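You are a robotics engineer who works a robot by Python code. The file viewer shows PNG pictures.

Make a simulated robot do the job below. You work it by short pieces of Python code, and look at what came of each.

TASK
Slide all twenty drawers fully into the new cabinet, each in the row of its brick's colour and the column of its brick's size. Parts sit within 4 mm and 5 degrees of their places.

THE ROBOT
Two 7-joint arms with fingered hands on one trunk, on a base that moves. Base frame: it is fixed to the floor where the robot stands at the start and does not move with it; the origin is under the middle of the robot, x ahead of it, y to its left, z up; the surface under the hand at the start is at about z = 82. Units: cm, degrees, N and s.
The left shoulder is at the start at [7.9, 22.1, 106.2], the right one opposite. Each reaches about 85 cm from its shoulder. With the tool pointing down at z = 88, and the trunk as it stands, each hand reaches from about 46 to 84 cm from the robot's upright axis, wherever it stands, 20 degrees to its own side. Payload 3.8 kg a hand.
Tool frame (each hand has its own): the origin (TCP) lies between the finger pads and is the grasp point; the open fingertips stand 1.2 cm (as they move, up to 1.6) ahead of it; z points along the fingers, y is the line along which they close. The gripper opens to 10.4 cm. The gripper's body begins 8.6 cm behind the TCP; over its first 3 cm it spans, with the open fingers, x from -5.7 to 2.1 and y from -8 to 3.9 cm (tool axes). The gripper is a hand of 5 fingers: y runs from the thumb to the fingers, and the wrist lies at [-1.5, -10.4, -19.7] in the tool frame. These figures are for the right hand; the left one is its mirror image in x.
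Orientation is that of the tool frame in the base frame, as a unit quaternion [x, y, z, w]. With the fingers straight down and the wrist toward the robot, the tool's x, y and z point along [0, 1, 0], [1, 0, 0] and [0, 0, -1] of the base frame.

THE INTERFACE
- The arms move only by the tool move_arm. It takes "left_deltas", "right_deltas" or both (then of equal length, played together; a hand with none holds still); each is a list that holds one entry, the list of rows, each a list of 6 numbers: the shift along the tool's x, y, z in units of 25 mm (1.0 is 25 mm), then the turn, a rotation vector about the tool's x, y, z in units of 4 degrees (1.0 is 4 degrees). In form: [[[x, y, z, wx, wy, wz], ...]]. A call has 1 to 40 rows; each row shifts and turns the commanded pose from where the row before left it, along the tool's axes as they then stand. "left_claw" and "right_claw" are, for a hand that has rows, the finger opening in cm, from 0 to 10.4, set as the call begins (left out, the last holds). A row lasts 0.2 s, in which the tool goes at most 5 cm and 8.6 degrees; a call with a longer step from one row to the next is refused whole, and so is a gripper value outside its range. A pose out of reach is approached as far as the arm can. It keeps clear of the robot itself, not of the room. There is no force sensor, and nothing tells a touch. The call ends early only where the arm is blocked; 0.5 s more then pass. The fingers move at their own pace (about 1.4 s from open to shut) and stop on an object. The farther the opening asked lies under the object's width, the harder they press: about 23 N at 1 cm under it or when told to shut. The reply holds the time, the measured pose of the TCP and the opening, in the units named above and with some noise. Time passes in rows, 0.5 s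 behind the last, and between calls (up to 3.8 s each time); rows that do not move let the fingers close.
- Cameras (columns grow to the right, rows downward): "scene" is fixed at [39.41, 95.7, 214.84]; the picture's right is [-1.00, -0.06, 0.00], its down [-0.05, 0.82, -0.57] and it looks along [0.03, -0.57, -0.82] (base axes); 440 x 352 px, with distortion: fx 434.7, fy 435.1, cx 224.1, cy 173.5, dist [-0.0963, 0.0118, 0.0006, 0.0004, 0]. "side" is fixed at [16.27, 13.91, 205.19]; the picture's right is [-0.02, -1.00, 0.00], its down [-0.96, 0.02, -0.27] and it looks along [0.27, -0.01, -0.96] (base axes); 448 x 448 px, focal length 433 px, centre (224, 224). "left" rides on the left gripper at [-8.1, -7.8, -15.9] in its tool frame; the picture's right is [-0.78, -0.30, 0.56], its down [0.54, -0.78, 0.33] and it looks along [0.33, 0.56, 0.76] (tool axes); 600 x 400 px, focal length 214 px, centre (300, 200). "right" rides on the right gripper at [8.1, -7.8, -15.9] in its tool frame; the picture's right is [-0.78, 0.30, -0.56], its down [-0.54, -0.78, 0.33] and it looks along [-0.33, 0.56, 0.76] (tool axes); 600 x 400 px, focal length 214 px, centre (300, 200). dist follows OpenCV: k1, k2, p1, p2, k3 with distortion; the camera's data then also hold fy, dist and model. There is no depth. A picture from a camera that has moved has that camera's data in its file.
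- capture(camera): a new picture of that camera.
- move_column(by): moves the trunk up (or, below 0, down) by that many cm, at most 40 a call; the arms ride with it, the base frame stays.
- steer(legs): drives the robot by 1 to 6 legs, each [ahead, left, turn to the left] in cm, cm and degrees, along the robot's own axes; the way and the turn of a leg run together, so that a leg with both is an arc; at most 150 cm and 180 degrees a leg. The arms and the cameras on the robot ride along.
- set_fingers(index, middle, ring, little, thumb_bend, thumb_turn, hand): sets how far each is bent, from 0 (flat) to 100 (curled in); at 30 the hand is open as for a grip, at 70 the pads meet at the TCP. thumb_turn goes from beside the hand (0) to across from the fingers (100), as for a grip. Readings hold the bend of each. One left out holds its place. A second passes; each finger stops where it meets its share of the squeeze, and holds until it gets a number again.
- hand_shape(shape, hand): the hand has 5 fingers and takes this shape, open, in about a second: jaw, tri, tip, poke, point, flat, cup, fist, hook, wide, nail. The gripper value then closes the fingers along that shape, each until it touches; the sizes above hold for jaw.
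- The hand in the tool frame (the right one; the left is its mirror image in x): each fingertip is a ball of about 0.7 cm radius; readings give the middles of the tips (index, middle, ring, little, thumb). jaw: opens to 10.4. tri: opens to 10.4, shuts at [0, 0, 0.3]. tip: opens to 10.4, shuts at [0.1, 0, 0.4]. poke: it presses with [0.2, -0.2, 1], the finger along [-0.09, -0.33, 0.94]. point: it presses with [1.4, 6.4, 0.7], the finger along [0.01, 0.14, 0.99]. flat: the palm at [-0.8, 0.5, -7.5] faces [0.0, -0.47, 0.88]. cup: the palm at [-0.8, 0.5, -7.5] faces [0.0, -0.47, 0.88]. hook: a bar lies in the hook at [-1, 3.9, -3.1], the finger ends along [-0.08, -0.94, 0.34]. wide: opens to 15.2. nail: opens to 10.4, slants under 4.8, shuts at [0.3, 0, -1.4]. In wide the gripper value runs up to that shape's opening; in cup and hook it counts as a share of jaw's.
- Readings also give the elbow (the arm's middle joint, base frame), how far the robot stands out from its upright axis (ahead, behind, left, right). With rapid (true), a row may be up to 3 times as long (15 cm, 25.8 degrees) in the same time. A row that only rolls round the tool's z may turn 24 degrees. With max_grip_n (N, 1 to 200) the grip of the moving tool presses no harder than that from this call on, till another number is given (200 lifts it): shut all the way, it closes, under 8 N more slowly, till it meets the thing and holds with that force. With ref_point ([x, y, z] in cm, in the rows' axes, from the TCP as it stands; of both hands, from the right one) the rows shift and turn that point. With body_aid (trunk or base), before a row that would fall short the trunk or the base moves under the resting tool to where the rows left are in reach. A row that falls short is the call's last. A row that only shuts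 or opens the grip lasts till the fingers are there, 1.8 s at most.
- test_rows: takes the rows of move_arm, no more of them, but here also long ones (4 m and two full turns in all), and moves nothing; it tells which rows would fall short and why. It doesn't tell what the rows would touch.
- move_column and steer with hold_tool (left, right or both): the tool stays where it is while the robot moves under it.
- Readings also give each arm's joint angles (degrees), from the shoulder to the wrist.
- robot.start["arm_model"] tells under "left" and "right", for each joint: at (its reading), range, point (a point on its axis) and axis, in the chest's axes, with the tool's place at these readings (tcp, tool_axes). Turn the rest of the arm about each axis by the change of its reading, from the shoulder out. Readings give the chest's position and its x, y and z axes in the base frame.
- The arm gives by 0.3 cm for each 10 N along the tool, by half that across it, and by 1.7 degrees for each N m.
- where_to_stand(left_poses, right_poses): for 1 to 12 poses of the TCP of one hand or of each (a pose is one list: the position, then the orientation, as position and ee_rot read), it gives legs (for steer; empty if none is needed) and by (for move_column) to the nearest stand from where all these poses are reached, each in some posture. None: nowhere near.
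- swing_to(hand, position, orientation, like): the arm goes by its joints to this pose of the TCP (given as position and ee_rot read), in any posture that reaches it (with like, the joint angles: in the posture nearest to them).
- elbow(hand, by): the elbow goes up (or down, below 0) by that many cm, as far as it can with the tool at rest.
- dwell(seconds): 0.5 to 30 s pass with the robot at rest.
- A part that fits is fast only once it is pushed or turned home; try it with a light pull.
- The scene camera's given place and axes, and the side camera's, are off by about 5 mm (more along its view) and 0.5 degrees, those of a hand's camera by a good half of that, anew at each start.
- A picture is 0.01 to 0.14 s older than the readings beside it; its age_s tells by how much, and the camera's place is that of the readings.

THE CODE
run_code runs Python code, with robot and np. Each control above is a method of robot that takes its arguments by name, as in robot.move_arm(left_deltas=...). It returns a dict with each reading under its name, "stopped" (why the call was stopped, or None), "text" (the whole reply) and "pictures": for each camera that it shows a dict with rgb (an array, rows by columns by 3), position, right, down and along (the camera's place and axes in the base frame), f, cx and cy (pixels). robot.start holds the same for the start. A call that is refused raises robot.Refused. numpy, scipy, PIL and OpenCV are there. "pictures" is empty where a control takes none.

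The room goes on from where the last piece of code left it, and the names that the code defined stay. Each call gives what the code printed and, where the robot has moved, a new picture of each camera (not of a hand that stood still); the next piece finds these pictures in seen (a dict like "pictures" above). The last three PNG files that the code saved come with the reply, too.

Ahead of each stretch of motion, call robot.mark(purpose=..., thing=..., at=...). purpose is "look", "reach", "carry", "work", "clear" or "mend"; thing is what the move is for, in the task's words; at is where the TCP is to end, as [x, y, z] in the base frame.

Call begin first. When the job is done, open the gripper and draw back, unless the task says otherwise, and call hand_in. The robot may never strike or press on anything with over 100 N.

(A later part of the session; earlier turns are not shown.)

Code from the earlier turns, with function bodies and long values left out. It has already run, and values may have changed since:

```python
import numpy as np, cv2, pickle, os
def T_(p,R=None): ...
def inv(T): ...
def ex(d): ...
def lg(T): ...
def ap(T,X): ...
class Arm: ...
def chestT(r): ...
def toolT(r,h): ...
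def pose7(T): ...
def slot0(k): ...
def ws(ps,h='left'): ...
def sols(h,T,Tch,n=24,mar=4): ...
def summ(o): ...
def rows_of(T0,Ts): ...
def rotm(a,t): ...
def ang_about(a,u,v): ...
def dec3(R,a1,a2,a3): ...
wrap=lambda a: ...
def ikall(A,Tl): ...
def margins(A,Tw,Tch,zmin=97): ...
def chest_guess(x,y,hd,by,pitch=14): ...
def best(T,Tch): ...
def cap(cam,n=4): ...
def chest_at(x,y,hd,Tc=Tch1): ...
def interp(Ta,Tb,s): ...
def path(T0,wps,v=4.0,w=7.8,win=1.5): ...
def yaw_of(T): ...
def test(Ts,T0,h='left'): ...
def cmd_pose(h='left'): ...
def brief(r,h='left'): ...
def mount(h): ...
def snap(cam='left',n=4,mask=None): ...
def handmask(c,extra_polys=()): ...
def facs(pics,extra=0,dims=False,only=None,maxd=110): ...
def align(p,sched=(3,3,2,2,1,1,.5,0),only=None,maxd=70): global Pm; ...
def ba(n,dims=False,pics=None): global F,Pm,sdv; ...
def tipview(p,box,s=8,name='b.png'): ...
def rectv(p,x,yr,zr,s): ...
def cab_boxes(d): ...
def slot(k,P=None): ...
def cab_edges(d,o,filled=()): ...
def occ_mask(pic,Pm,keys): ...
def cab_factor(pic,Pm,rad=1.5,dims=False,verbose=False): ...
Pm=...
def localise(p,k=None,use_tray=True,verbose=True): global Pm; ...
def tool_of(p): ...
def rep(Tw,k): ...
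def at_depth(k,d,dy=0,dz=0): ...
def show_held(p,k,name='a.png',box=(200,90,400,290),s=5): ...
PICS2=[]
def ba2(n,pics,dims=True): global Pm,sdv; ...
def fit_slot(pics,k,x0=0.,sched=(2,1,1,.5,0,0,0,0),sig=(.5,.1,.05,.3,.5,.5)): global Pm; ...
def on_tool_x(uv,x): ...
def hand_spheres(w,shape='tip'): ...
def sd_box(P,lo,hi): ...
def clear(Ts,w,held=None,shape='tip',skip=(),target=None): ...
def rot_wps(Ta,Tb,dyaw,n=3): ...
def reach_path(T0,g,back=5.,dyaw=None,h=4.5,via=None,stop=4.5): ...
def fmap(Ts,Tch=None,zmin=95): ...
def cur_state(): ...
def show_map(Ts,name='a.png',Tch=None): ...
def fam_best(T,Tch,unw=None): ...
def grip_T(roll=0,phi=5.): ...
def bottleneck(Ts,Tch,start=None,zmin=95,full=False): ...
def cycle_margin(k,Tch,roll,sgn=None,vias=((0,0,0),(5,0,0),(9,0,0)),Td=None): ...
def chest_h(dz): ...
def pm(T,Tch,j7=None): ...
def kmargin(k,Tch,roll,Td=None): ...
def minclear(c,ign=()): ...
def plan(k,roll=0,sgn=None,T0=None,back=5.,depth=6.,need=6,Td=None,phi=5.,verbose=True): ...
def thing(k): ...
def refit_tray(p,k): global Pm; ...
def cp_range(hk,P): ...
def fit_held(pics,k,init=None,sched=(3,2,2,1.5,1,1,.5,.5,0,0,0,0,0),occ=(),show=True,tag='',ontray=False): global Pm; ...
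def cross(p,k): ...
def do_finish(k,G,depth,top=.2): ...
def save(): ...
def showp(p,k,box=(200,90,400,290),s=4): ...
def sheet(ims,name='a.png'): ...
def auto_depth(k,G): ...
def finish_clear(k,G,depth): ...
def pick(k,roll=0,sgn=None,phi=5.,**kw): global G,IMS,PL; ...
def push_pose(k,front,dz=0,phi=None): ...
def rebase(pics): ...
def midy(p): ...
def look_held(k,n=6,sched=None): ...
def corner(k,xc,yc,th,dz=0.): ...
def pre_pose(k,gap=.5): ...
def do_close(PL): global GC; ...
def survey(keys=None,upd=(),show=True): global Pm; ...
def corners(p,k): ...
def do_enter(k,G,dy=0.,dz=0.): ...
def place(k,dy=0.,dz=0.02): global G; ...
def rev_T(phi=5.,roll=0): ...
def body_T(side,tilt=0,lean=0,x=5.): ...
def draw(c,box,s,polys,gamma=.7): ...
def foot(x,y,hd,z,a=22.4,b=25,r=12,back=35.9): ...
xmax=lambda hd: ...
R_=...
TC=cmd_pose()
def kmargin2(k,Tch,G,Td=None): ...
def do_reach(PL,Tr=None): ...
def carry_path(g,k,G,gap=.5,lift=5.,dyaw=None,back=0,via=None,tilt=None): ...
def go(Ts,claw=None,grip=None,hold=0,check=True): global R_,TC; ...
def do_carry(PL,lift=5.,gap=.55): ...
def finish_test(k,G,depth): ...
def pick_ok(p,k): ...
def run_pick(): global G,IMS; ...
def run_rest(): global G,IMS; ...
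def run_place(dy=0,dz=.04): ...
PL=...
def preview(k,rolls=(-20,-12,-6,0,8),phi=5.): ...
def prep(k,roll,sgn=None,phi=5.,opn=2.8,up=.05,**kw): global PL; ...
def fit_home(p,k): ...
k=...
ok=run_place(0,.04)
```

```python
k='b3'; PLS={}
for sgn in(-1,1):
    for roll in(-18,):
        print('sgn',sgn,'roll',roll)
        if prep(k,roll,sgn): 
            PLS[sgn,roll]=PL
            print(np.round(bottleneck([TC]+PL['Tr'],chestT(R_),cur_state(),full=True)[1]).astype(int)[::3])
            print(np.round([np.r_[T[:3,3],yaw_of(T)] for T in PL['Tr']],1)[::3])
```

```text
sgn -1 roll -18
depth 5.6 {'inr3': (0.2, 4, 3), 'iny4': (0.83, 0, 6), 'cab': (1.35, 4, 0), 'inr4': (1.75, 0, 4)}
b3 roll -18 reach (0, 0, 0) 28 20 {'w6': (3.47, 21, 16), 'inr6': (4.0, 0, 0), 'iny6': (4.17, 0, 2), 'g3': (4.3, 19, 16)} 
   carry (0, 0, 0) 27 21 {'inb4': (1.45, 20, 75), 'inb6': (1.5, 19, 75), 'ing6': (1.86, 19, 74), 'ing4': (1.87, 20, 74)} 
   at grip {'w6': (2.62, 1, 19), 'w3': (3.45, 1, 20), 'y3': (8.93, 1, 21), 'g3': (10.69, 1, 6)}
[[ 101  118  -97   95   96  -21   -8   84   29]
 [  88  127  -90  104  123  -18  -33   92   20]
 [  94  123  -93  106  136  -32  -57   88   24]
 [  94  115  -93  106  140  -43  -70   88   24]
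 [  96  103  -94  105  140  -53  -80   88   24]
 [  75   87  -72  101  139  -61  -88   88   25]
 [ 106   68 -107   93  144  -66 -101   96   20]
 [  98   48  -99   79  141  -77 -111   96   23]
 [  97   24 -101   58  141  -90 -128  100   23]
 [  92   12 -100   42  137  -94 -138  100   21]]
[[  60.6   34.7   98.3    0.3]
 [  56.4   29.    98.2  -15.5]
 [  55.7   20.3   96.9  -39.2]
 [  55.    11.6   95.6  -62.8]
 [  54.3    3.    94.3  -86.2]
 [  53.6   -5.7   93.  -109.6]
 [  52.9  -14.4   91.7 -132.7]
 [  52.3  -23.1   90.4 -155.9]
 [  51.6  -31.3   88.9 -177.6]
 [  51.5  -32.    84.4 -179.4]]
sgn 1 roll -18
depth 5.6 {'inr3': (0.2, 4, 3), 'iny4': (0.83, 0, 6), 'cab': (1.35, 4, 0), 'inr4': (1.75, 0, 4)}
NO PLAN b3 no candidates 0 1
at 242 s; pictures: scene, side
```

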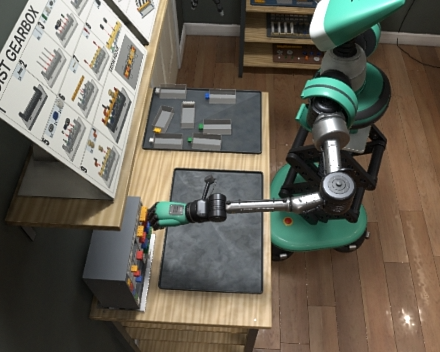

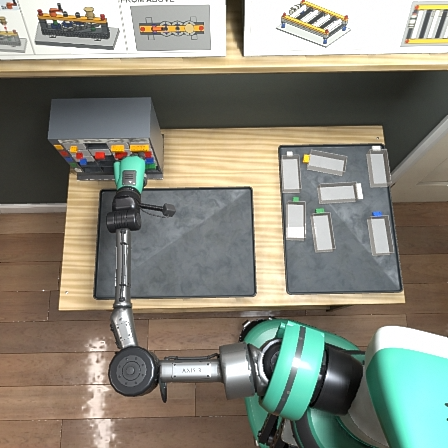

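```python
PL=PLS[-1,-18]; run_pick()
```

```text
t 248.1 rows 28 w 3.03 err [ 0.1   0.03 -0.01 -0.06 -0.11  0.23] q [  90   11  -98   41  134  -95 -139] elb [ 40  -5 110] ch 114.86
loc 136left [ 0.018  0.04   0.034 -0.028 -0.038 -0.008] sd [0.005 0.005 0.012] [] tool-cmd [ 0.2   0.12  0.13  0.06 -0.04  0.22]
refit [-0.01  0.    0.01] index [1.59 0.21 1.79] thumb [-2.64  0.34  1.51] tips [[0.03, 2.02, 0.44], [0.05, -2.22, 0.38]]
  t 249.4 rows 1 w 1.73 err [ 0.04  0.04  0.18 -0.06 -0.11  0.23] q [  90   11  -98   41  134  -95 -139] elb [ 40  -5 110] ch 114.86
  [-0.12, 1.46, 0.36] [-0.01, -1.43, 0.36]
held b3 [ 0.264 -0.265  0.028  0.381 -0.203  0.055] cp [-0.25  0.11  0.3 ] rms [5.6] [1613]
carry (0, 0, 0) {'inb4': (1.65, 20, 74), 'inb6': (1.77, 19, 75), 'ing6': (2.11, 19, 74), 'ing4': (2.11, 20, 74)}
  t 255.3 rows 27 w 1.54 err [-0.07  0.13 -0.11  0.04  0.15  0.27] q [ 92 118 -89  81 101 -41 -35] elb [ 11  31 115] ch 114.89
  [-0.04, 1.37, 0.4] [-0.01, -1.43, 0.36]
loc 138left [ 0.044  0.013  0.069 -0.017  0.016  0.014] sd [0.041 0.039 0.019] [('cab', 13, 0.07)] tool-cmd [-0.14  0.15 -0.07  0.11  0.1   0.26]
held b3 [ 0.226 -0.33   0.054  0.163  0.695 -0.937] cp [-0.29  0.1   0.25] rms [6.2] [1849]
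rear [-0.82 -0.71  0.09] front [-11.72   0.86   0.14] ypr [-8.2   0.28 -0.09]
corners [[-0.46, 1.86, 0.23], [-1.2, -3.28, 0.24], [-0.45, 1.86, 3.52], [-1.19, -3.27, 3.53]]
at 255 s; pictures: scene, left, side, a.png
```

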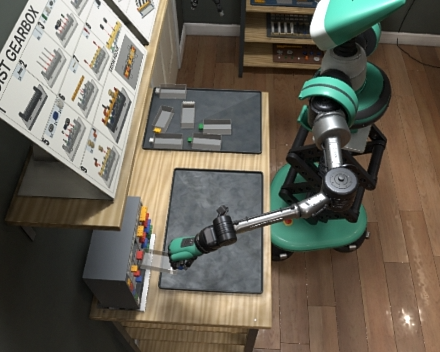

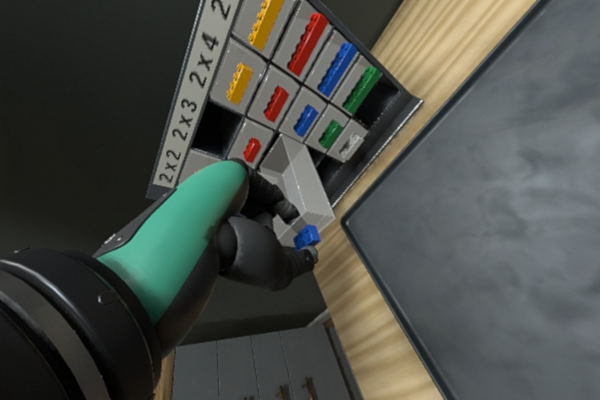

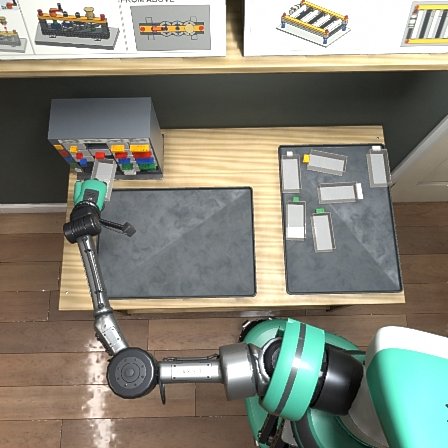

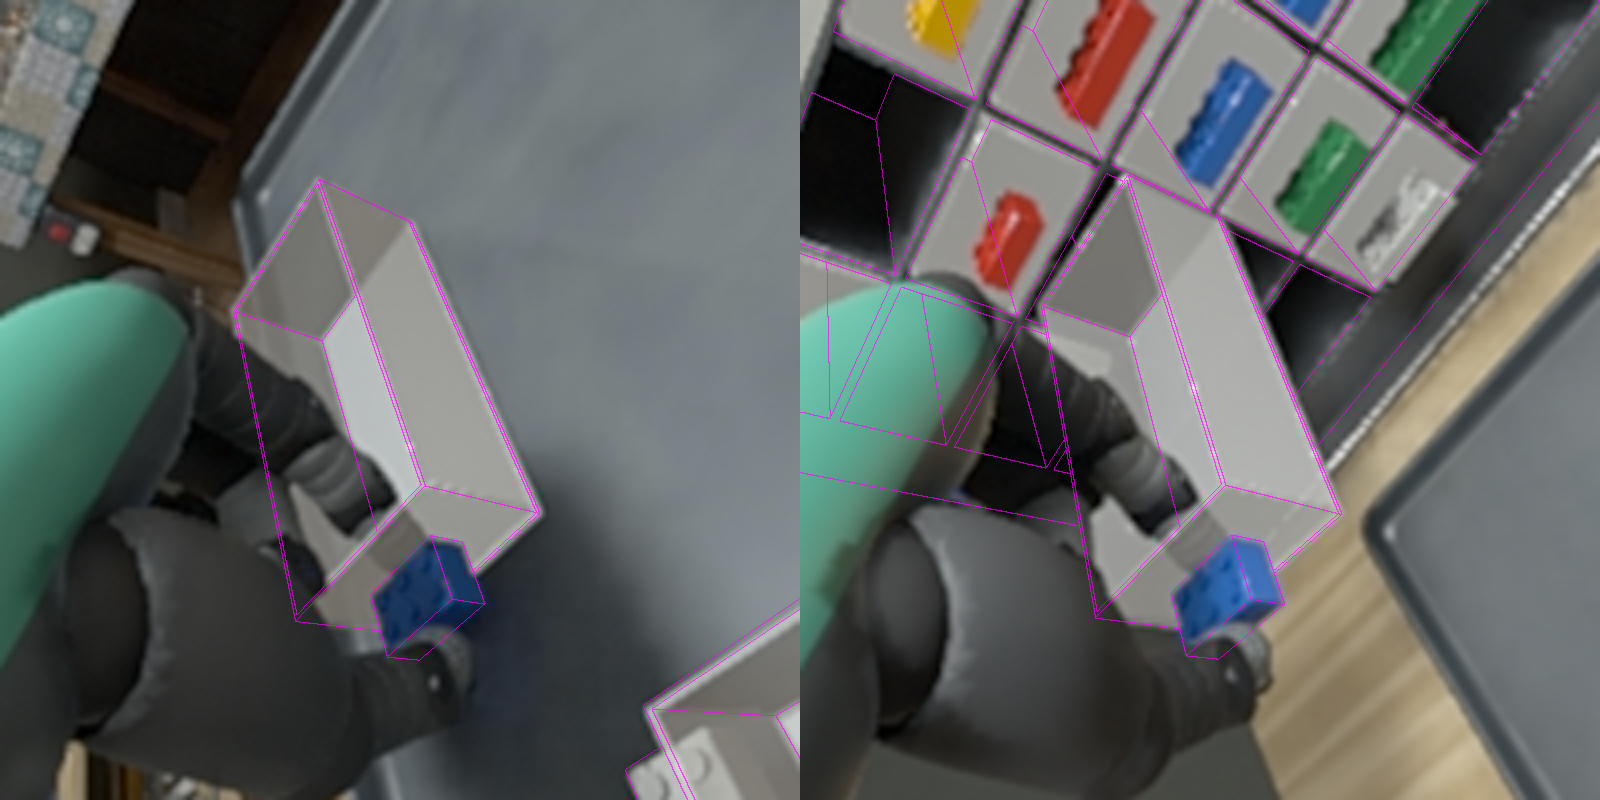

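```python
ok=run_place(0,.02)
if ok:
    fit_home(PICS2[-1],k); ps,out=survey(show=False)
    k='w6'; preview(k,(4,8,12,16)); preview(k,(8,12),phi=0)
    if prep(k,11): print(np.round(bottleneck([TC]+PL['Tr'],chestT(R_),cur_state(),full=True)[1]).astype(int)[::3])
```

```text
5.9 every row is in reach
  t 256.8 rows 5 w 1.74 err [ 0.04 -0.39 -0.18  0.2  -0.11 -0.02] q [ 90 116 -88  79  98 -40 -29] elb [ 12  31 116] ch 114.86
  [-0.13, 1.01, 0.26] [-0.13, -1.89, 0.27]
loc 139left [ 0.098 -0.016 -0.131  0.036 -0.09  -0.09 ] sd [0.026 0.034 0.015] [('cab', 14, 0.05)] tool-cmd [ 0.04 -0.3  -0.1   0.14 -0.    0.03]
held b3 [-0.208 -0.453 -0.09  -1.982 -0.761 -0.223] cp [-0.41 -0.38  0.34] rms [5.7] [1850]
rear [-0.04  0.58  0.19] front [-11.02   1.35  -0.09] ypr [-4.05 -1.5  -2.27]
NOT SURE [[0.14, 3.16, 1.88], [-0.23, -2.01, 2.09]]
at 257 s; pictures: scene, left, side, a.png
```

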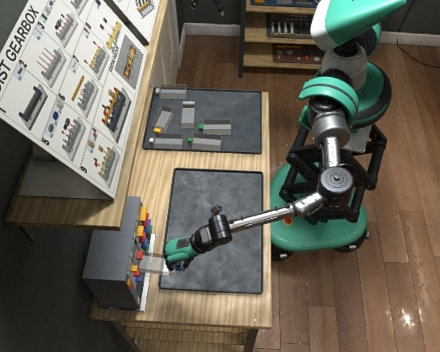

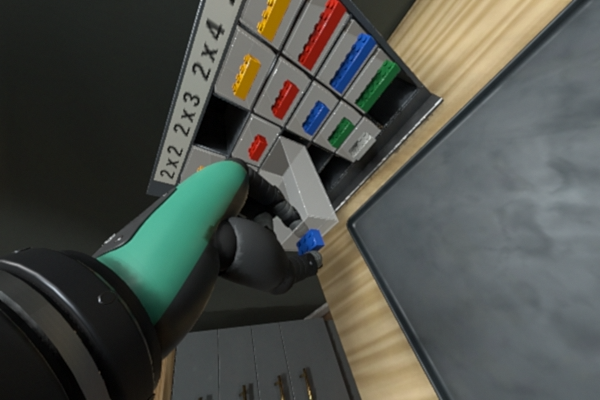

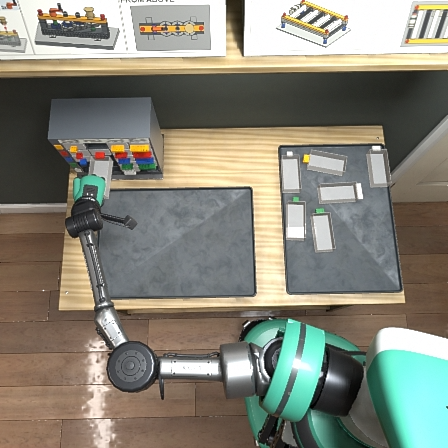

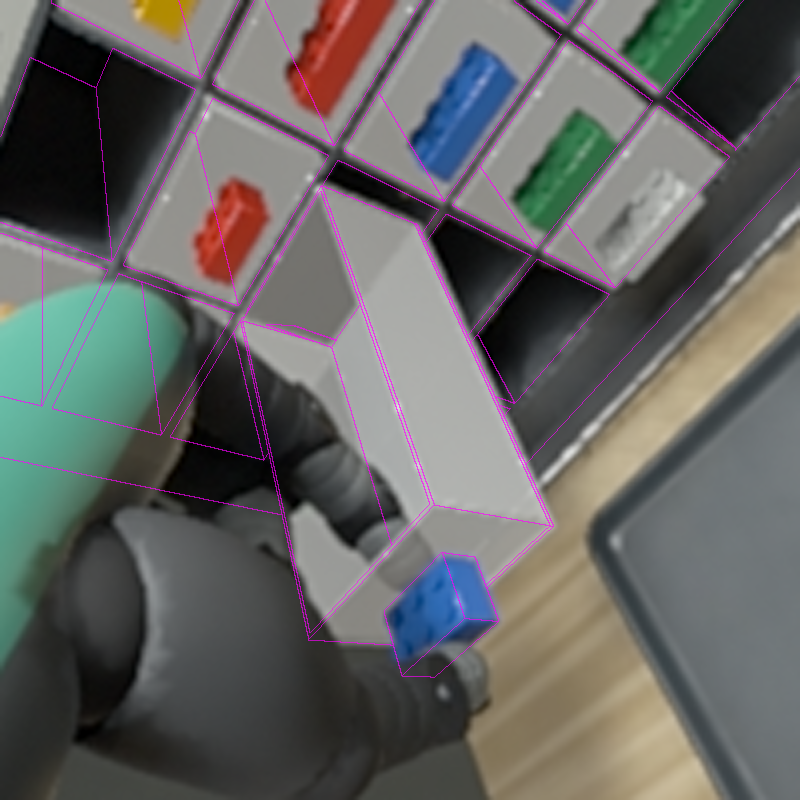

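```python
Tb=T_([-1.45,-.25,0])@TC
robot.mark(purpose='mend',thing=thing(k),at=pose7(Tb)[:3])
r=go([T_([-.9,0,0])@TC,Tb],check=False); print(r['left_fingertips'][0],r['left_fingertips'][4])
p,G=look_held(k); corners(p,k); cross(p,k); sheet([showp(p,k,s=5)])
```

```text
t 257.7 rows 2 w 1.58 err [-0.03  0.21 -0.05 -0.3   0.06  0.07] q [ 90 119 -89  82  98 -39 -29] elb [ 11  31 116] ch 114.87
[-0.06, 1.53, 0.35] [-0.17, -1.29, 0.3]
loc 140left [ 0.135 -0.017  0.088  0.092  0.017 -0.079] sd [0.024 0.033 0.016] [('cab', 18, 0.07)] tool-cmd [ 0.1   0.16  0.04 -0.31  0.1   0.05]
held b3 [ 0.208 -0.35  -0.059 -0.221  3.656  1.6  ] cp [-0.35  0.17  0.32] rms [7.3] [1854]
rear [-0.46  0.73 -0.6 ] front [-11.45   1.19  -0.12] ypr [-2.41  2.51 -0.39]
corners [[-0.43, 3.31, -0.48], [-0.65, -1.87, -0.44], [-0.28, 3.32, 2.81], [-0.5, -1.86, 2.85]]
fixed cams: rear [-0.53  0.58 -0.71] front [-11.51   1.18  -0.17] ypr [-3.11  2.82  0.23]
at 258 s; pictures: scene, left, side, a.png
```

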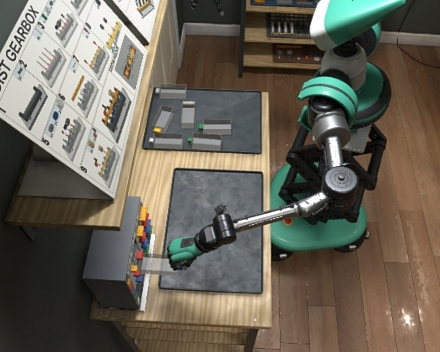

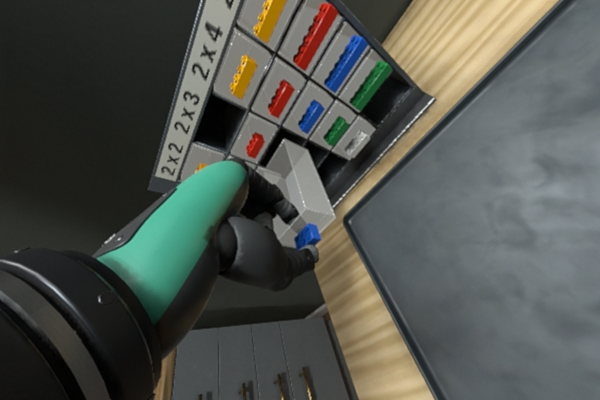

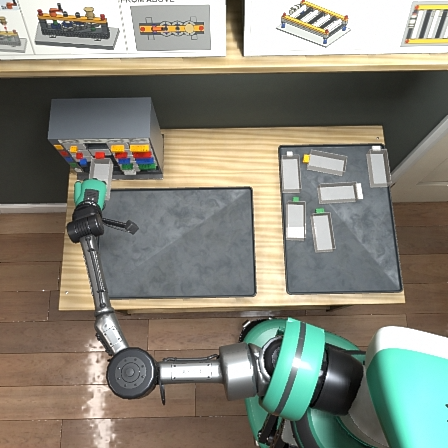

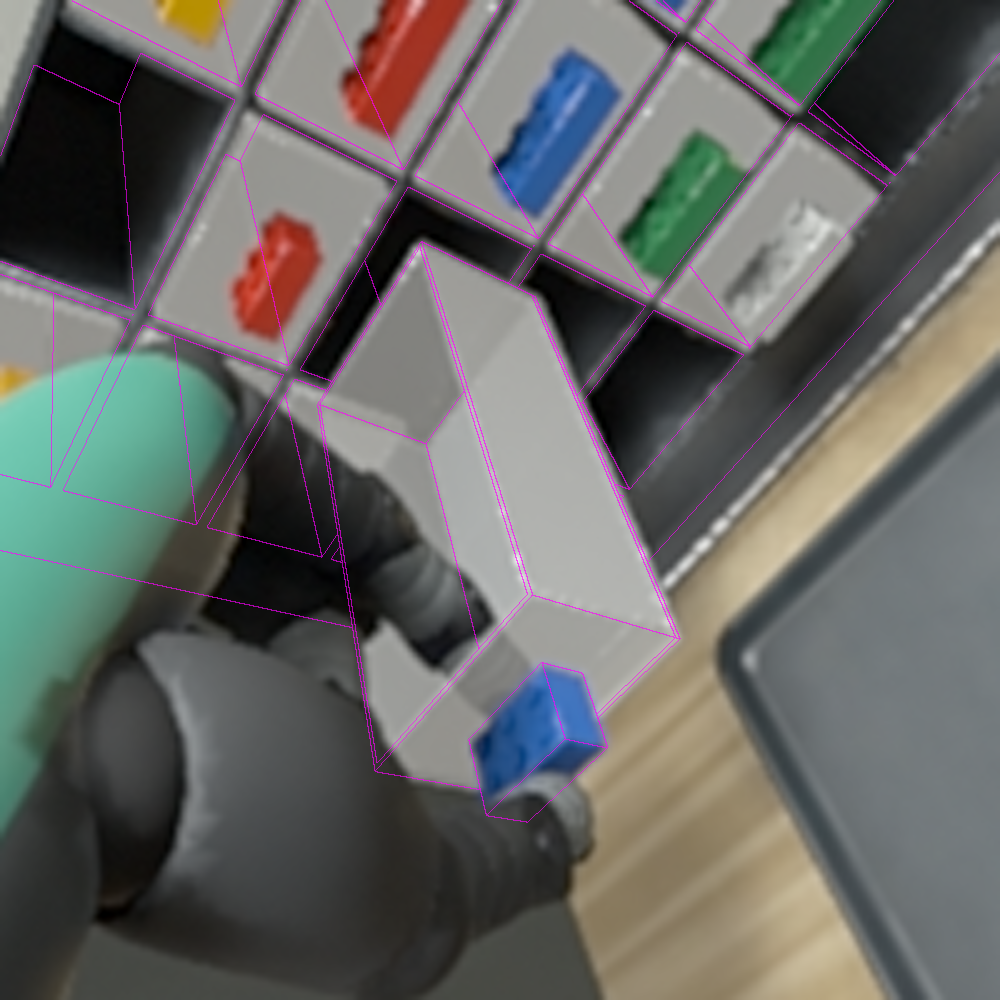

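```python
src='''
def realign(k,purpose='carry',dz=0.):
    global G
    Tp=T_([0,0,dz])@pre_pose(k,.42)@G; robot.mark(purpose=purpose,thing=thing(k),at=pose7(at_depth(k,PL['depth'])@G)[:3])
    r=go(path(TC,[(Tp,1.5)],win=1.),check=False); print(' ',r['left_fingertips'][0],r['left_fingertips'][4])
    p,G=look_held(k); corners(p,k); return p
def off_by(k):
    L,W,H=Pm['dm'][:3]; return ap(inv(slot(k))@TC@inv(G),[L,W/2,H/2])-[0,2.33,(Pm['cdim'][1]-.3)/2]
'''
open('lib35.py','w').write(src); exec(src)
p=realign(k,'mend'); print(off_by(k)); sheet([showp(p,k,s=5)])
```

```text
t 258.4 rows 2 w 1.58 err [-0.01  0.14  0.09 -0.22  0.22  0.25] q [ 95 120 -91  81 104 -38 -40] elb [  9  31 115] ch 114.87
  [-0.06, 1.53, 0.35] [-0.17, -1.29, 0.3]
loc 143left [ 0.093 -0.046  0.009  0.034  0.061 -0.043] sd [0.025 0.038 0.017] [('cab', 16, 0.04)] tool-cmd [ 0.05  0.16  0.09 -0.26  0.08  0.21]
held b3 [ 0.199 -0.362 -0.069 -0.517  3.926  1.7  ] cp [-0.36  0.17  0.33] rms [5.4] [1835]
rear [-0.74 -0.3  -0.14] front [-11.66   1.05  -0.07] ypr [-7.05  0.37 -0.29]
corners [[-0.43, 2.27, -0.01], [-1.07, -2.88, 0.01], [-0.41, 2.28, 3.28], [-1.04, -2.86, 3.31]]
[-0.419 -0.053 -0.157]
at 258 s; pictures: scene, left, side, a.png
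```

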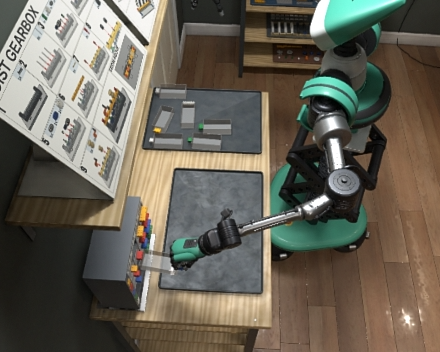

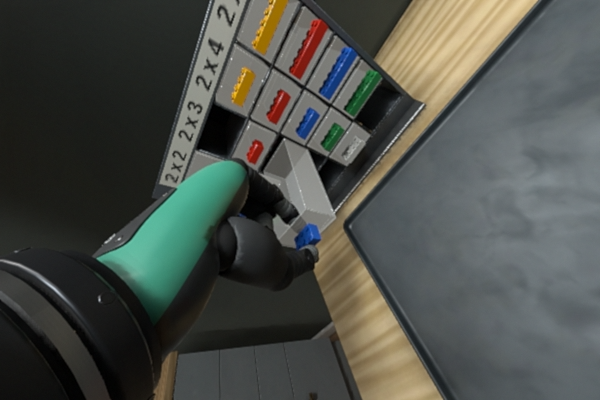

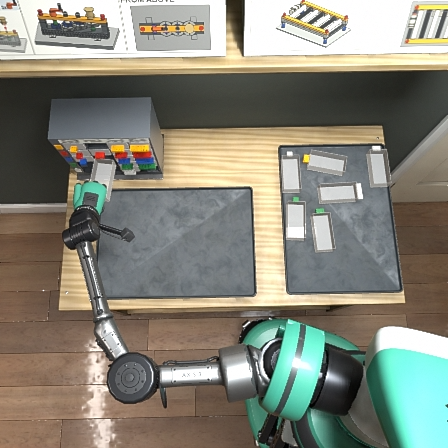

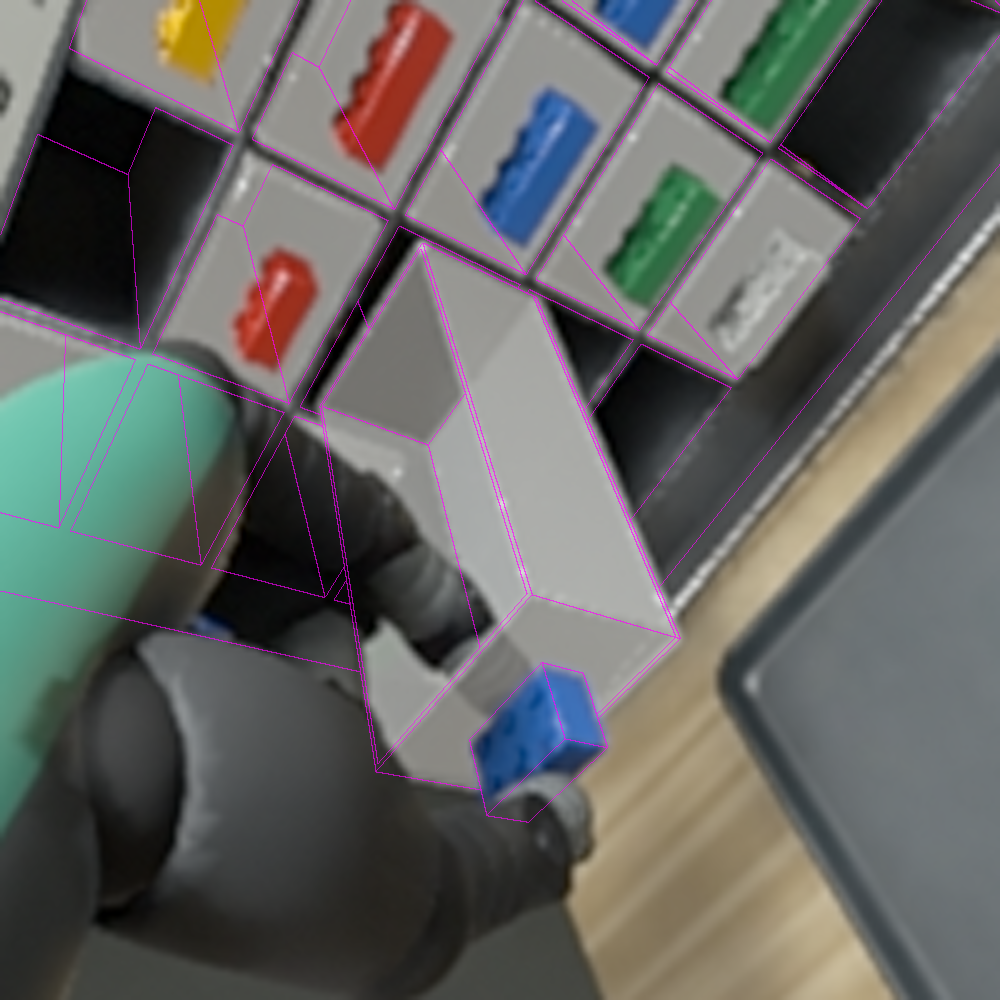

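```python
ok=run_place(0,0.0)
if ok:
    fit_home(PICS2[-1],k); ps,out=survey(show=False)
    k='w6'; preview(k,(4,8,12,16)); preview(k,(8,12),phi=0)
    if prep(k,11): print(np.round(bottleneck([TC]+PL['Tr'],chestT(R_),cur_state(),full=True)[1]).astype(int)[::3])
```

```text
6.3 every row is in reach
  t 259.7 rows 4 w 1.52 err [-0.06 -0.14 -0.13 -0.36  0.05 -0.09] q [ 93 118 -91  80 101 -37 -35] elb [ 11  31 115] ch 114.87
  [0.03, 1.39, 0.33] [0.0, -1.4, 0.33]
loc 144left [ 0.005 -0.096  0.08   0.018  0.005 -0.058] sd [0.021 0.032 0.016] [('cab', 17, 0.16)] tool-cmd [ 0.11 -0.1   0.04 -0.27  0.17 -0.07]
held b3 [ 0.032 -0.349 -0.054 -0.626  3.969 -2.169] cp [-0.29  0.    0.32] rms [5.9] [1743]
rear [ 0.35 -0.35  0.04] front [-10.53   1.29   0.03] ypr [-8.59 -0.03  0.07]
NOT SURE [[0.74, 2.21, 1.83], [-0.03, -2.92, 1.83]]
at 260 s; pictures: scene, left, side, a.png
```

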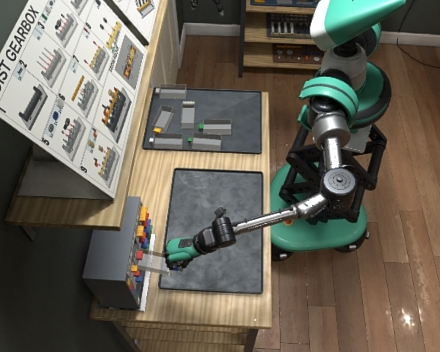

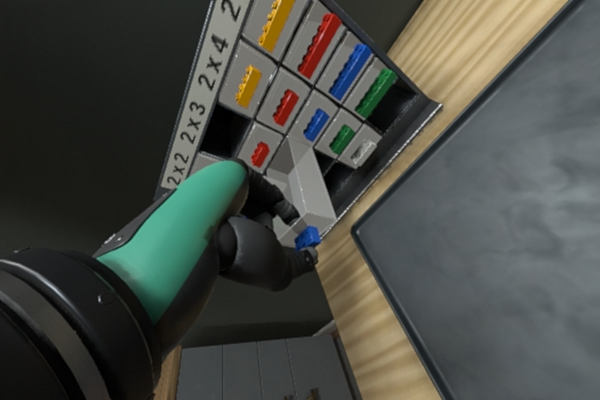

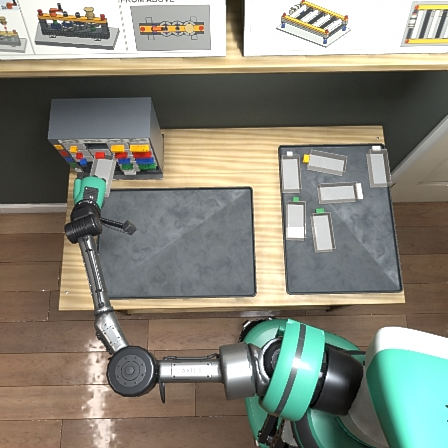

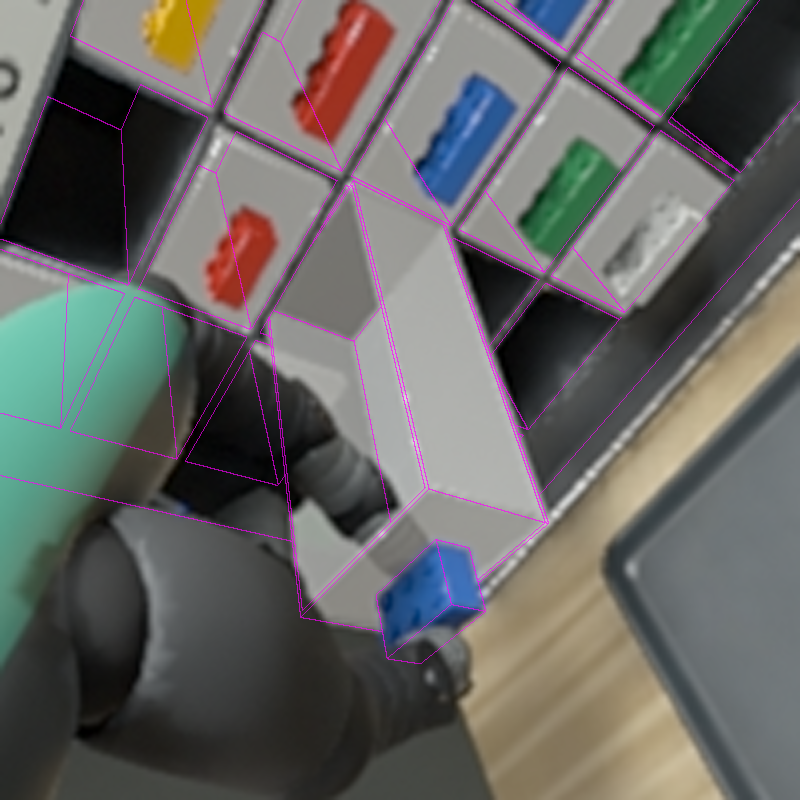

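```python
robot.mark(purpose='mend',thing=thing(k),at=pose7(at_depth(k,PL['depth'])@G)[:3])
Ts=[corner(k,.12,2.21,-8.59,.02)@G,corner(k,.1,2.8,-8,0)@G]
print([np.round(lg(inv(TC)@T),2) for T in Ts])
r=go(Ts,check=False); print(r['left_fingertips'][0],r['left_fingertips'][4])
p,G=look_held(k); corners(p,k); sheet([showp(p,k,s=5)])
```

```text
[array([-0.06, -0.61, -0.1 ,  0.04, -0.07,  0.  ]), array([ 0.38, -0.69,  0.05,  0.22,  0.01, -0.55])]
  t 260.5 rows 2 w 1.51 err [-0.08  0.1  -0.01 -0.29  0.29  0.2 ] q [ 93 119 -91  80 101 -36 -35] elb [ 10  32 115] ch 114.87
[0.03, 1.39, 0.33] [0.0, -1.4, 0.33]
loc 145left [ 0.076  0.056  0.099  0.001  0.08  -0.009] sd [0.027 0.034 0.016] [('cab', 15, 0.06)] tool-cmd [-0.06  0.12 -0.06 -0.27  0.2   0.16]
held b3 [ 0.057 -0.332 -0.048  0.315  4.077 -1.902] cp [-0.3   0.03  0.31] rms [6.0] [1865]
rear [-0.05  0.02  0.04] front [-10.95   1.53   0.08] ypr [-7.92  0.19  0.99]
corners [[0.31, 2.61, 0.22], [-0.41, -2.52, 0.13], [0.31, 2.56, 3.52], [-0.4, -2.58, 3.43]]
at 260 s; pictures: scene, left, side, a.png
```

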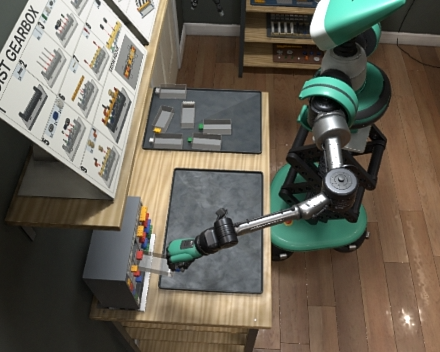

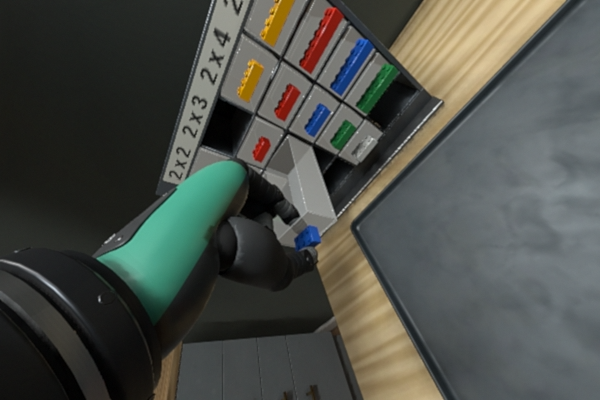

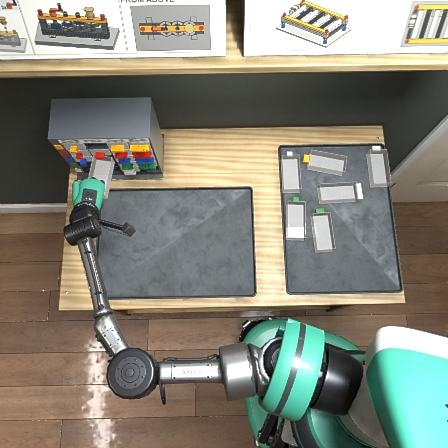

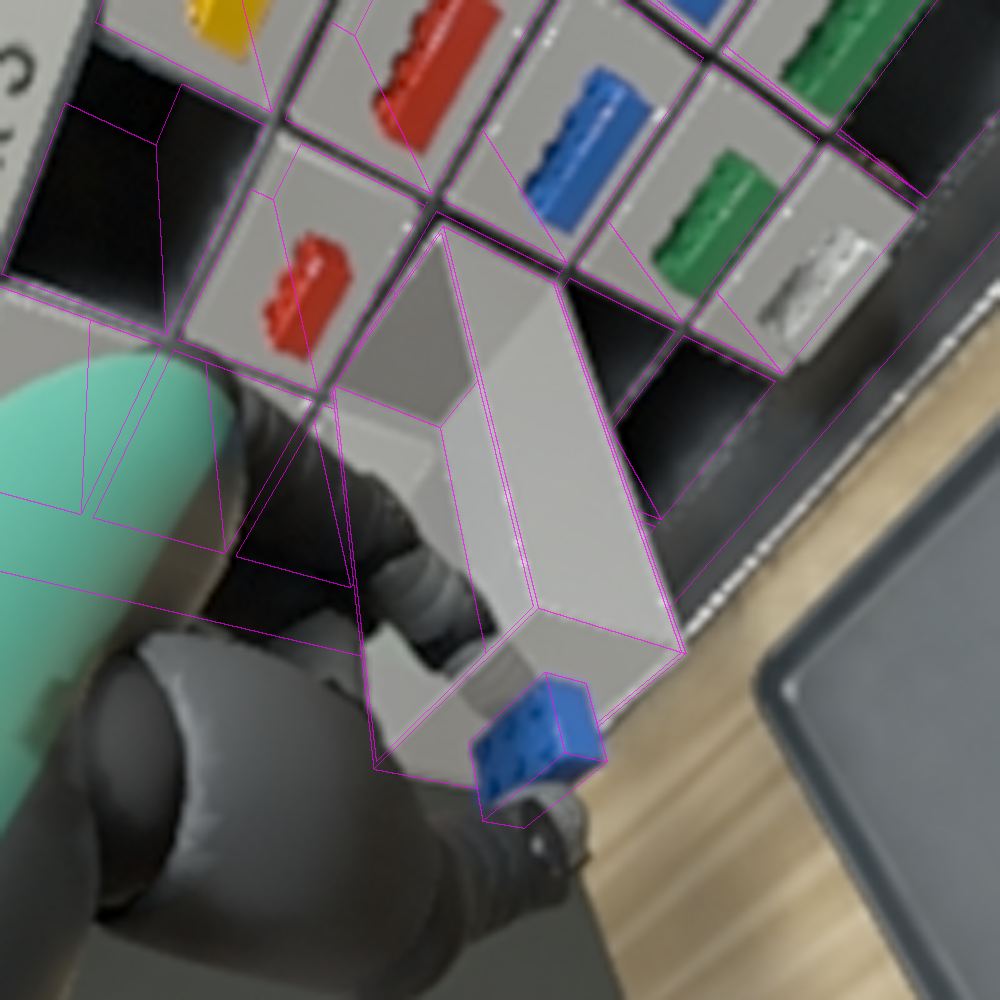

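```python
src='''
def enter_rest(k,W_=((.55,2.75,-7.5),(1.15,2.72,-5.5)),dz=0.):
    global G
    L,W,H=Pm['dm'][:3]; r=go([corner(k,x,y,th,dz)@G for x,y,th in W_],check=False); print(' ',r['left_fingertips'][0],r['left_fingertips'][4]); p,G=look_held(k)
    c=ap(inv(slot(k))@p['Tw'],[[L,W/2,1.65],[L,-W/2,1.65]]); e=lg(inv(TC)@tool_of(p))
    ok=c[1,0]>.33 and e[1]>-.2; print('ENTERED' if ok else 'NOT SURE',np.round(c,2).tolist()); ims=[showp(p,k)]; sheet(ims)
    if ok: PL['depth']=auto_depth(k,G); p5=do_finish(k,G,PL['depth'],.15); ims.append(showp(p5,k)); save(); sheet(ims)
    return ok
'''
open('lib36.py','w').write(src); exec(src)
robot.mark(purpose='carry',thing=thing(k),at=pose7(at_depth(k,PL['depth'])@G)[:3])
ok=enter_rest(k)
if ok:
    fit_home(PICS2[-1],k); ps,out=survey(show=False)
    k='w6'; preview(k,(4,8,12,16)); preview(k,(8,12),phi=0)
    if prep(k,11): print(np.round(bottleneck([TC]+PL['Tr'],chestT(R_),cur_state(),full=True)[1]).astype(int)[::3])
```

```text
t 261.3 rows 2 w 1.51 err [-0.05  0.14 -0.14 -0.28 -0.14  0.04] q [ 91 117 -90  80  99 -36 -29] elb [ 11  31 116] ch 114.87
  [0.03, 1.39, 0.33] [0.0, -1.4, 0.33]
loc 146left [ 0.116 -0.053  0.024  0.003 -0.021  0.035] sd [0.021 0.031 0.015] [('cab', 18, 0.05)] tool-cmd [ 0.03  0.1  -0.03 -0.23 -0.07 -0.04]
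held b3 [ 0.055 -0.337 -0.047  0.272  4.136 -2.384] cp [-0.3   0.03  0.31] rms [6.2] [1681]
rear [ 0.88  0.17 -0.  ] front [-10.07   1.28   0.  ] ypr [-5.82  0.03 -0.32]
ENTERED [[1.15, 2.75, 1.77], [0.62, -2.41, 1.8]]
  t 262.7 rows 5 w 1.59 err [-0.22  0.11 -0.13 -0.08 -0.03  0.13] q [ 85 108 -85  76  86 -36 -11] elb [ 16  31 116] ch 114.87
  t 265.6 rows 8 w 3.1 err [-0.26  0.08 -0.04  0.1  -0.18  0.14] q [ 116  123 -107   77  128  -32  -53] elb [  9  31 109] ch 114.87
in slot b3 [-4.87 -0.15 -0.03 -0.26 -0.69  1.09] sd [0.16 0.04 0.1 ] [348]
  t 267.1 rows 5 w 3.06 err [-0.07 -0.17 -0.02  0.18 -0.26  0.12] q [ 122  111 -114   65  131  -31  -54] elb [ 15  31 110] ch 114.87
tip [-0.17, 1.88, 0.28] front by finger [-0.19 -0.26  1.66]
in slot b3 [-0.03  0.03  0.   -0.02 -0.05 -0.02] sd [0.09 0.04 0.05] [101]
in slot b3 [-0.02  0.03  0.   -0.01 -0.01 -0.01] sd [0.06 0.04 0.03] [99]
{'w2': [0.01, 0.0, 0.16], 'y3': [0.04, -0.03, -0.14], 'g2': [0.01, -0.02, -0.21], 'g3': [-0.0, 0.0, -0.03], 'w3': [0.05, -0.01, 0.06], 'w6': [0.02, -0.0, -0.03]}
w6 4 5.5 [-1.  8. 29. 42. 24. 24.] [('w3', (0.94, 1, 18)), ('y3', (4.99, 1, 2))]
w6 8 5.5 [11. 10. 30. 43. 24. 24.] [('w3', (1.03, 1, 18)), ('y3', (5.14, 1, 2))]
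w6 12 5.5 [12. 12. 30. 40. 24. 24.] [('w3', (1.13, 1, 18)), ('y3', (5.23, 0, 0))]
w6 16 5.5 [ 7.  8. 31. 35. 24. 24.] [('w3', (1.23, 1, 18)), ('y3', (5.25, 0, 0))]
w6 8 5.1 [14. 14. 32. 46. 24. 24.] [('w3', (1.14, 1, 18)), ('y3', (5.07, 1, 2))]
w6 12 5.1 [ 9. 10. 33. 42. 24. 24.] [('w3', (1.25, 1, 18)), ('y3', (5.2, 1, 0))]
depth 5.5 {'ing6': (0.2, 4, 3), 'inb6': (0.57, 1, 4), 'inb4': (0.88, 0, 8), 'inr6': (0.88, 1, 6)}
w6 roll 11 reach (3, 0, 0) 24 12 {'inb6': (2.63, 4, 0), 'inr6': (2.82, 4, 3), 'w3': (3.51, 19, 16), 'w2': (3.52, 14, 16)} 
   carry (0, 0, 0) 21 12 {'ing6': (0.75, 14, 75), 'w2': (1.72, 1, 70), 'g2': (1.75, 3, 38), 'cab': (2.32, 13, 74)} 
   at grip {'w3': (1.07, 1, 18), 'y3': (5.21, 0, 0), 'g3': (7.35, 1, 11), 'g2': (12.83, 1, 3)}
[[ 120  111 -113   64  133  -31  -55   80   31]
 [ 105  123 -103   87  115  -22  -31   84   24]
 [  92  119  -97  112   34  -32   69   92   28]
 [  89  103  -93  122   26  -67   94   92   32]
 [ 110   77 -114  118   35  -94  116   96   21]
 [ 120   45 -128  104   63  -99  144  116   16]
 [ 117   19 -129   81   86 -100  157  128   15]
 [ 109   -7 -135   46  106 -102  159  140   12]
 [ 100   -9 -130   37   98 -103  158  132   12]]
at 267 s; pictures: scene, left, side, a.png
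```

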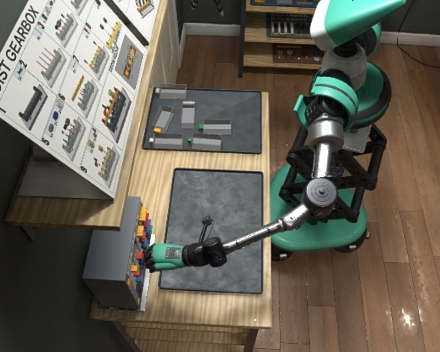

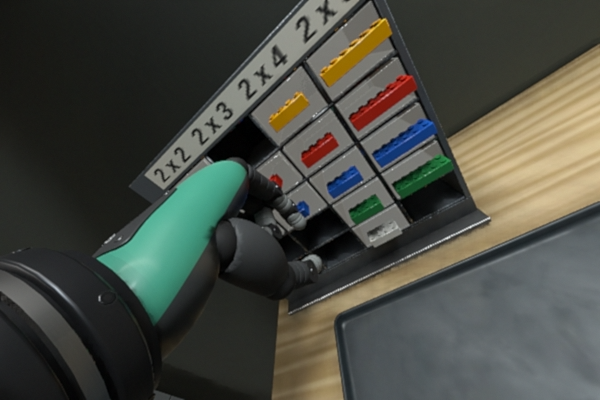

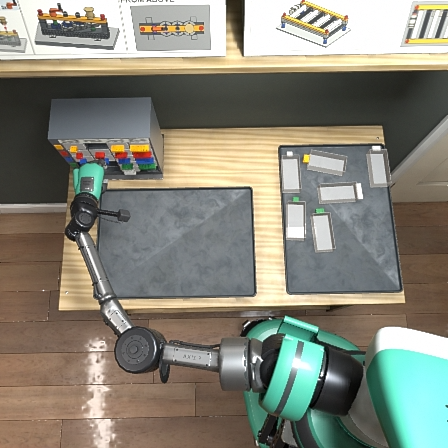

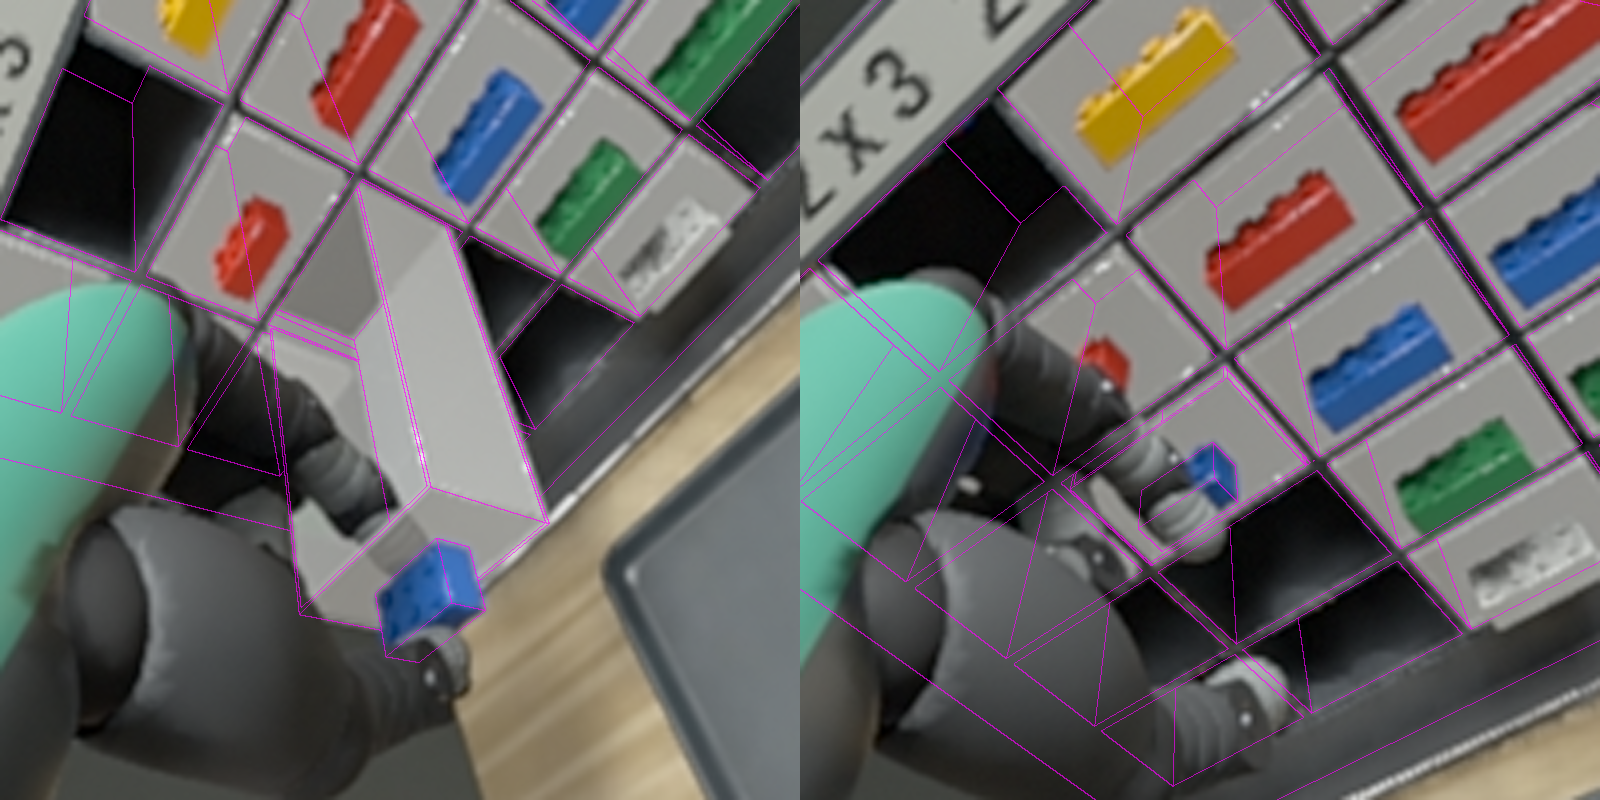

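```python
src='''
def pre_pose(k,gap=.5): return corner(k,-gap,2.33,-9)
def do_enter(k,G,dy=0.,dz=0.):
    L,W,H=Pm['dm'][:3]; c=ap(inv(slot(k))@TC@inv(G),[L,W/2,H/2])-[0,2.33,(Pm['cdim'][1]-.3)/2]
    W_=[(-.1,2.33,-9),(.42,2.36,-9),(.47,2.88,-9),(1.2,2.78,-6)]
    if np.abs(c[1:]).max()>.25: W_=[(-.33,2.33,-9)]+W_
    Ts=[corner(k,x,y+dy,th,dz)@G for x,y,th in W_]
    r=go(Ts,check=False); print(' ',r['left_fingertips'][0],r['left_fingertips'][4]); p,G2=look_held(k)
    c=ap(inv(slot(k))@p['Tw'],[[L,W/2,1.65],[L,-W/2,1.65]]); e=lg(inv(TC)@tool_of(p))
    ok=c[1,0]>.3 and e[1]>-.2; print('ENTERED' if ok else 'NOT SURE',np.round(c,2).tolist()); return p,G2,ok
def carry_path(g,k,G,gap=.5,lift=5.,dyaw=None,back=.7,via=None,tilt=None):
    pi=pre_pose(k,gap)@G; a=T_([0,0,lift])@g; b=T_([-2.2-back,0,max(0,89.6-pi[2,3])])@pi
    if tilt is not None: a=a@ex(np.r_[0,0,0,tilt])
    if dyaw is None: dyaw=wrap(yaw_of(b)-yaw_of(a))
    else: dyaw+=wrap(yaw_of(b)-yaw_of(a)-dyaw)
    mids=rot_wps(a,b,dyaw,4)
    if via is not None:
        for m,s in zip(mids,(.75,1,.75)): m[:3,3]+=np.array(via)*s
    return path(g,[(a,3.)]+mids+[b,(T_([-1.3,0,0])@pi,2.5),(pi,1.5)])
'''
open('lib37.py','w').write(src); exec(src)
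if prep(k,9,phi=3):
    print(np.round(bottleneck([TC]+PL['Tr'],chestT(R_),cur_state(),full=True)[1]).astype(int)[::3])
    Tr_=toolT(R_,'right'); SR=hand_spheres(10.4); SR[:,0]*=-1; PR=ap(Tr_,SR[:,:3]); SL=hand_spheres(2.8)
    for T in (PL['g'],T_([0,0,6])@PL['g']):
        print(np.round((np.linalg.norm(ap(T,SL[:,:3])[:,None]-PR[None],axis=-1)-SL[:,3:]-SR[:,3]).min(),1))
```

```text
depth 5.3 {'ing6': (0.2, 4, 3), 'inb6': (0.63, 1, 4), 'inb4': (0.8, 0, 9), 'inr6': (0.8, 1, 6)}
w6 roll 9 reach (3, 0, 0) 24 13 {'inb6': (2.62, 4, 0), 'inr6': (2.79, 4, 3), 'w3': (3.55, 19, 16), 'w2': (3.57, 14, 16)} 
   carry (0, 0, 0) 22 13 {'ing6': (1.29, 14, 75), 'w2': (1.72, 1, 72), 'g2': (1.75, 3, 38), 'cab': (2.84, 14, 74)} 
   at grip {'w3': (1.05, 1, 18), 'y3': (5.13, 1, 2), 'g3': (7.27, 1, 11), 'g2': (12.74, 1, 3)}
[[ 120  111 -113   64  133  -31  -55   80   31]
 [ 105  123 -103   87  114  -22  -30   84   24]
 [  92  119  -97  112   35  -33   68   92   28]
 [  88  102  -92  122   27  -68   93   92   33]
 [ 110   76 -114  118   37  -94  115   96   21]
 [ 121   45 -128  103   65  -98  142  116   17]
 [ 117   19 -129   81   87  -99  155  128   16]
 [ 109   -5 -131   47  104 -102  157  136   13]
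 [ 101   -8 -129   39  100 -101  157  132   14]]
10.1
6.4
at 267 s; pictures: scene, side
```

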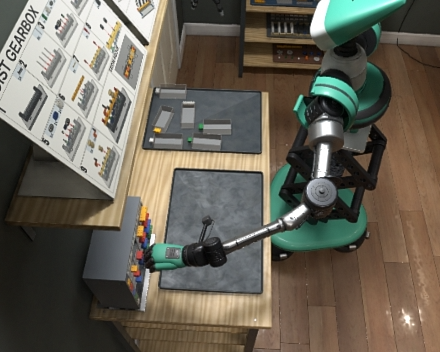

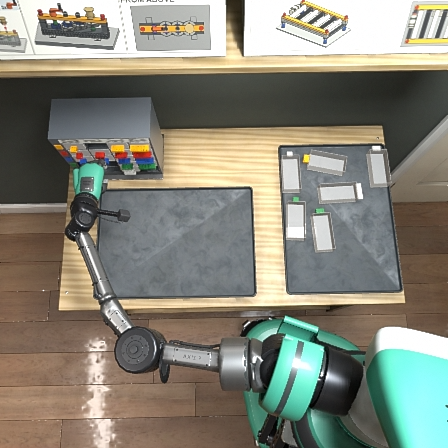

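```python
run_pick()
```

```text
t 272.8 rows 24 w 3.04 err [ 0.12 -0.19  0.06 -0.1  -0.04  0.11] q [  91   -4 -101   39   70 -111  156] elb [ 38 -12 110] ch 114.8
loc 151left [ 0.079 -0.023  0.039  0.081 -0.037 -0.039] sd [0.008 0.007 0.017] [] tool-cmd [ 0.13 -0.3   0.07 -0.14  0.02  0.22]
refit [0.12 0.1  0.1 ] index [1.15 0.05 1.69] thumb [-3.14  0.27  1.54] tips [[-0.19, 2.1, 0.45], [0.03, -2.19, 0.33]]
  t 274.1 rows 1 w 1.85 err [ 0.07 -0.17  0.04 -0.1  -0.04  0.11] q [  91   -3 -101   39   70 -111  156] elb [ 37 -12 110] ch 114.8
  [-0.05, 1.44, 0.32] [-0.14, -1.37, 0.21]
held w6 [ 0.241 -0.204  0.015  0.24   0.49   0.364] cp [-0.22  0.11  0.42] rms [6.8] [1605]
Traceback (most recent call last):
  File "code121", line 1, in <module>
    run_pick()
    ~~~~~~~~^^
RuntimeError: odd grip
at 274 s; pictures: scene, left, side, a.png
```

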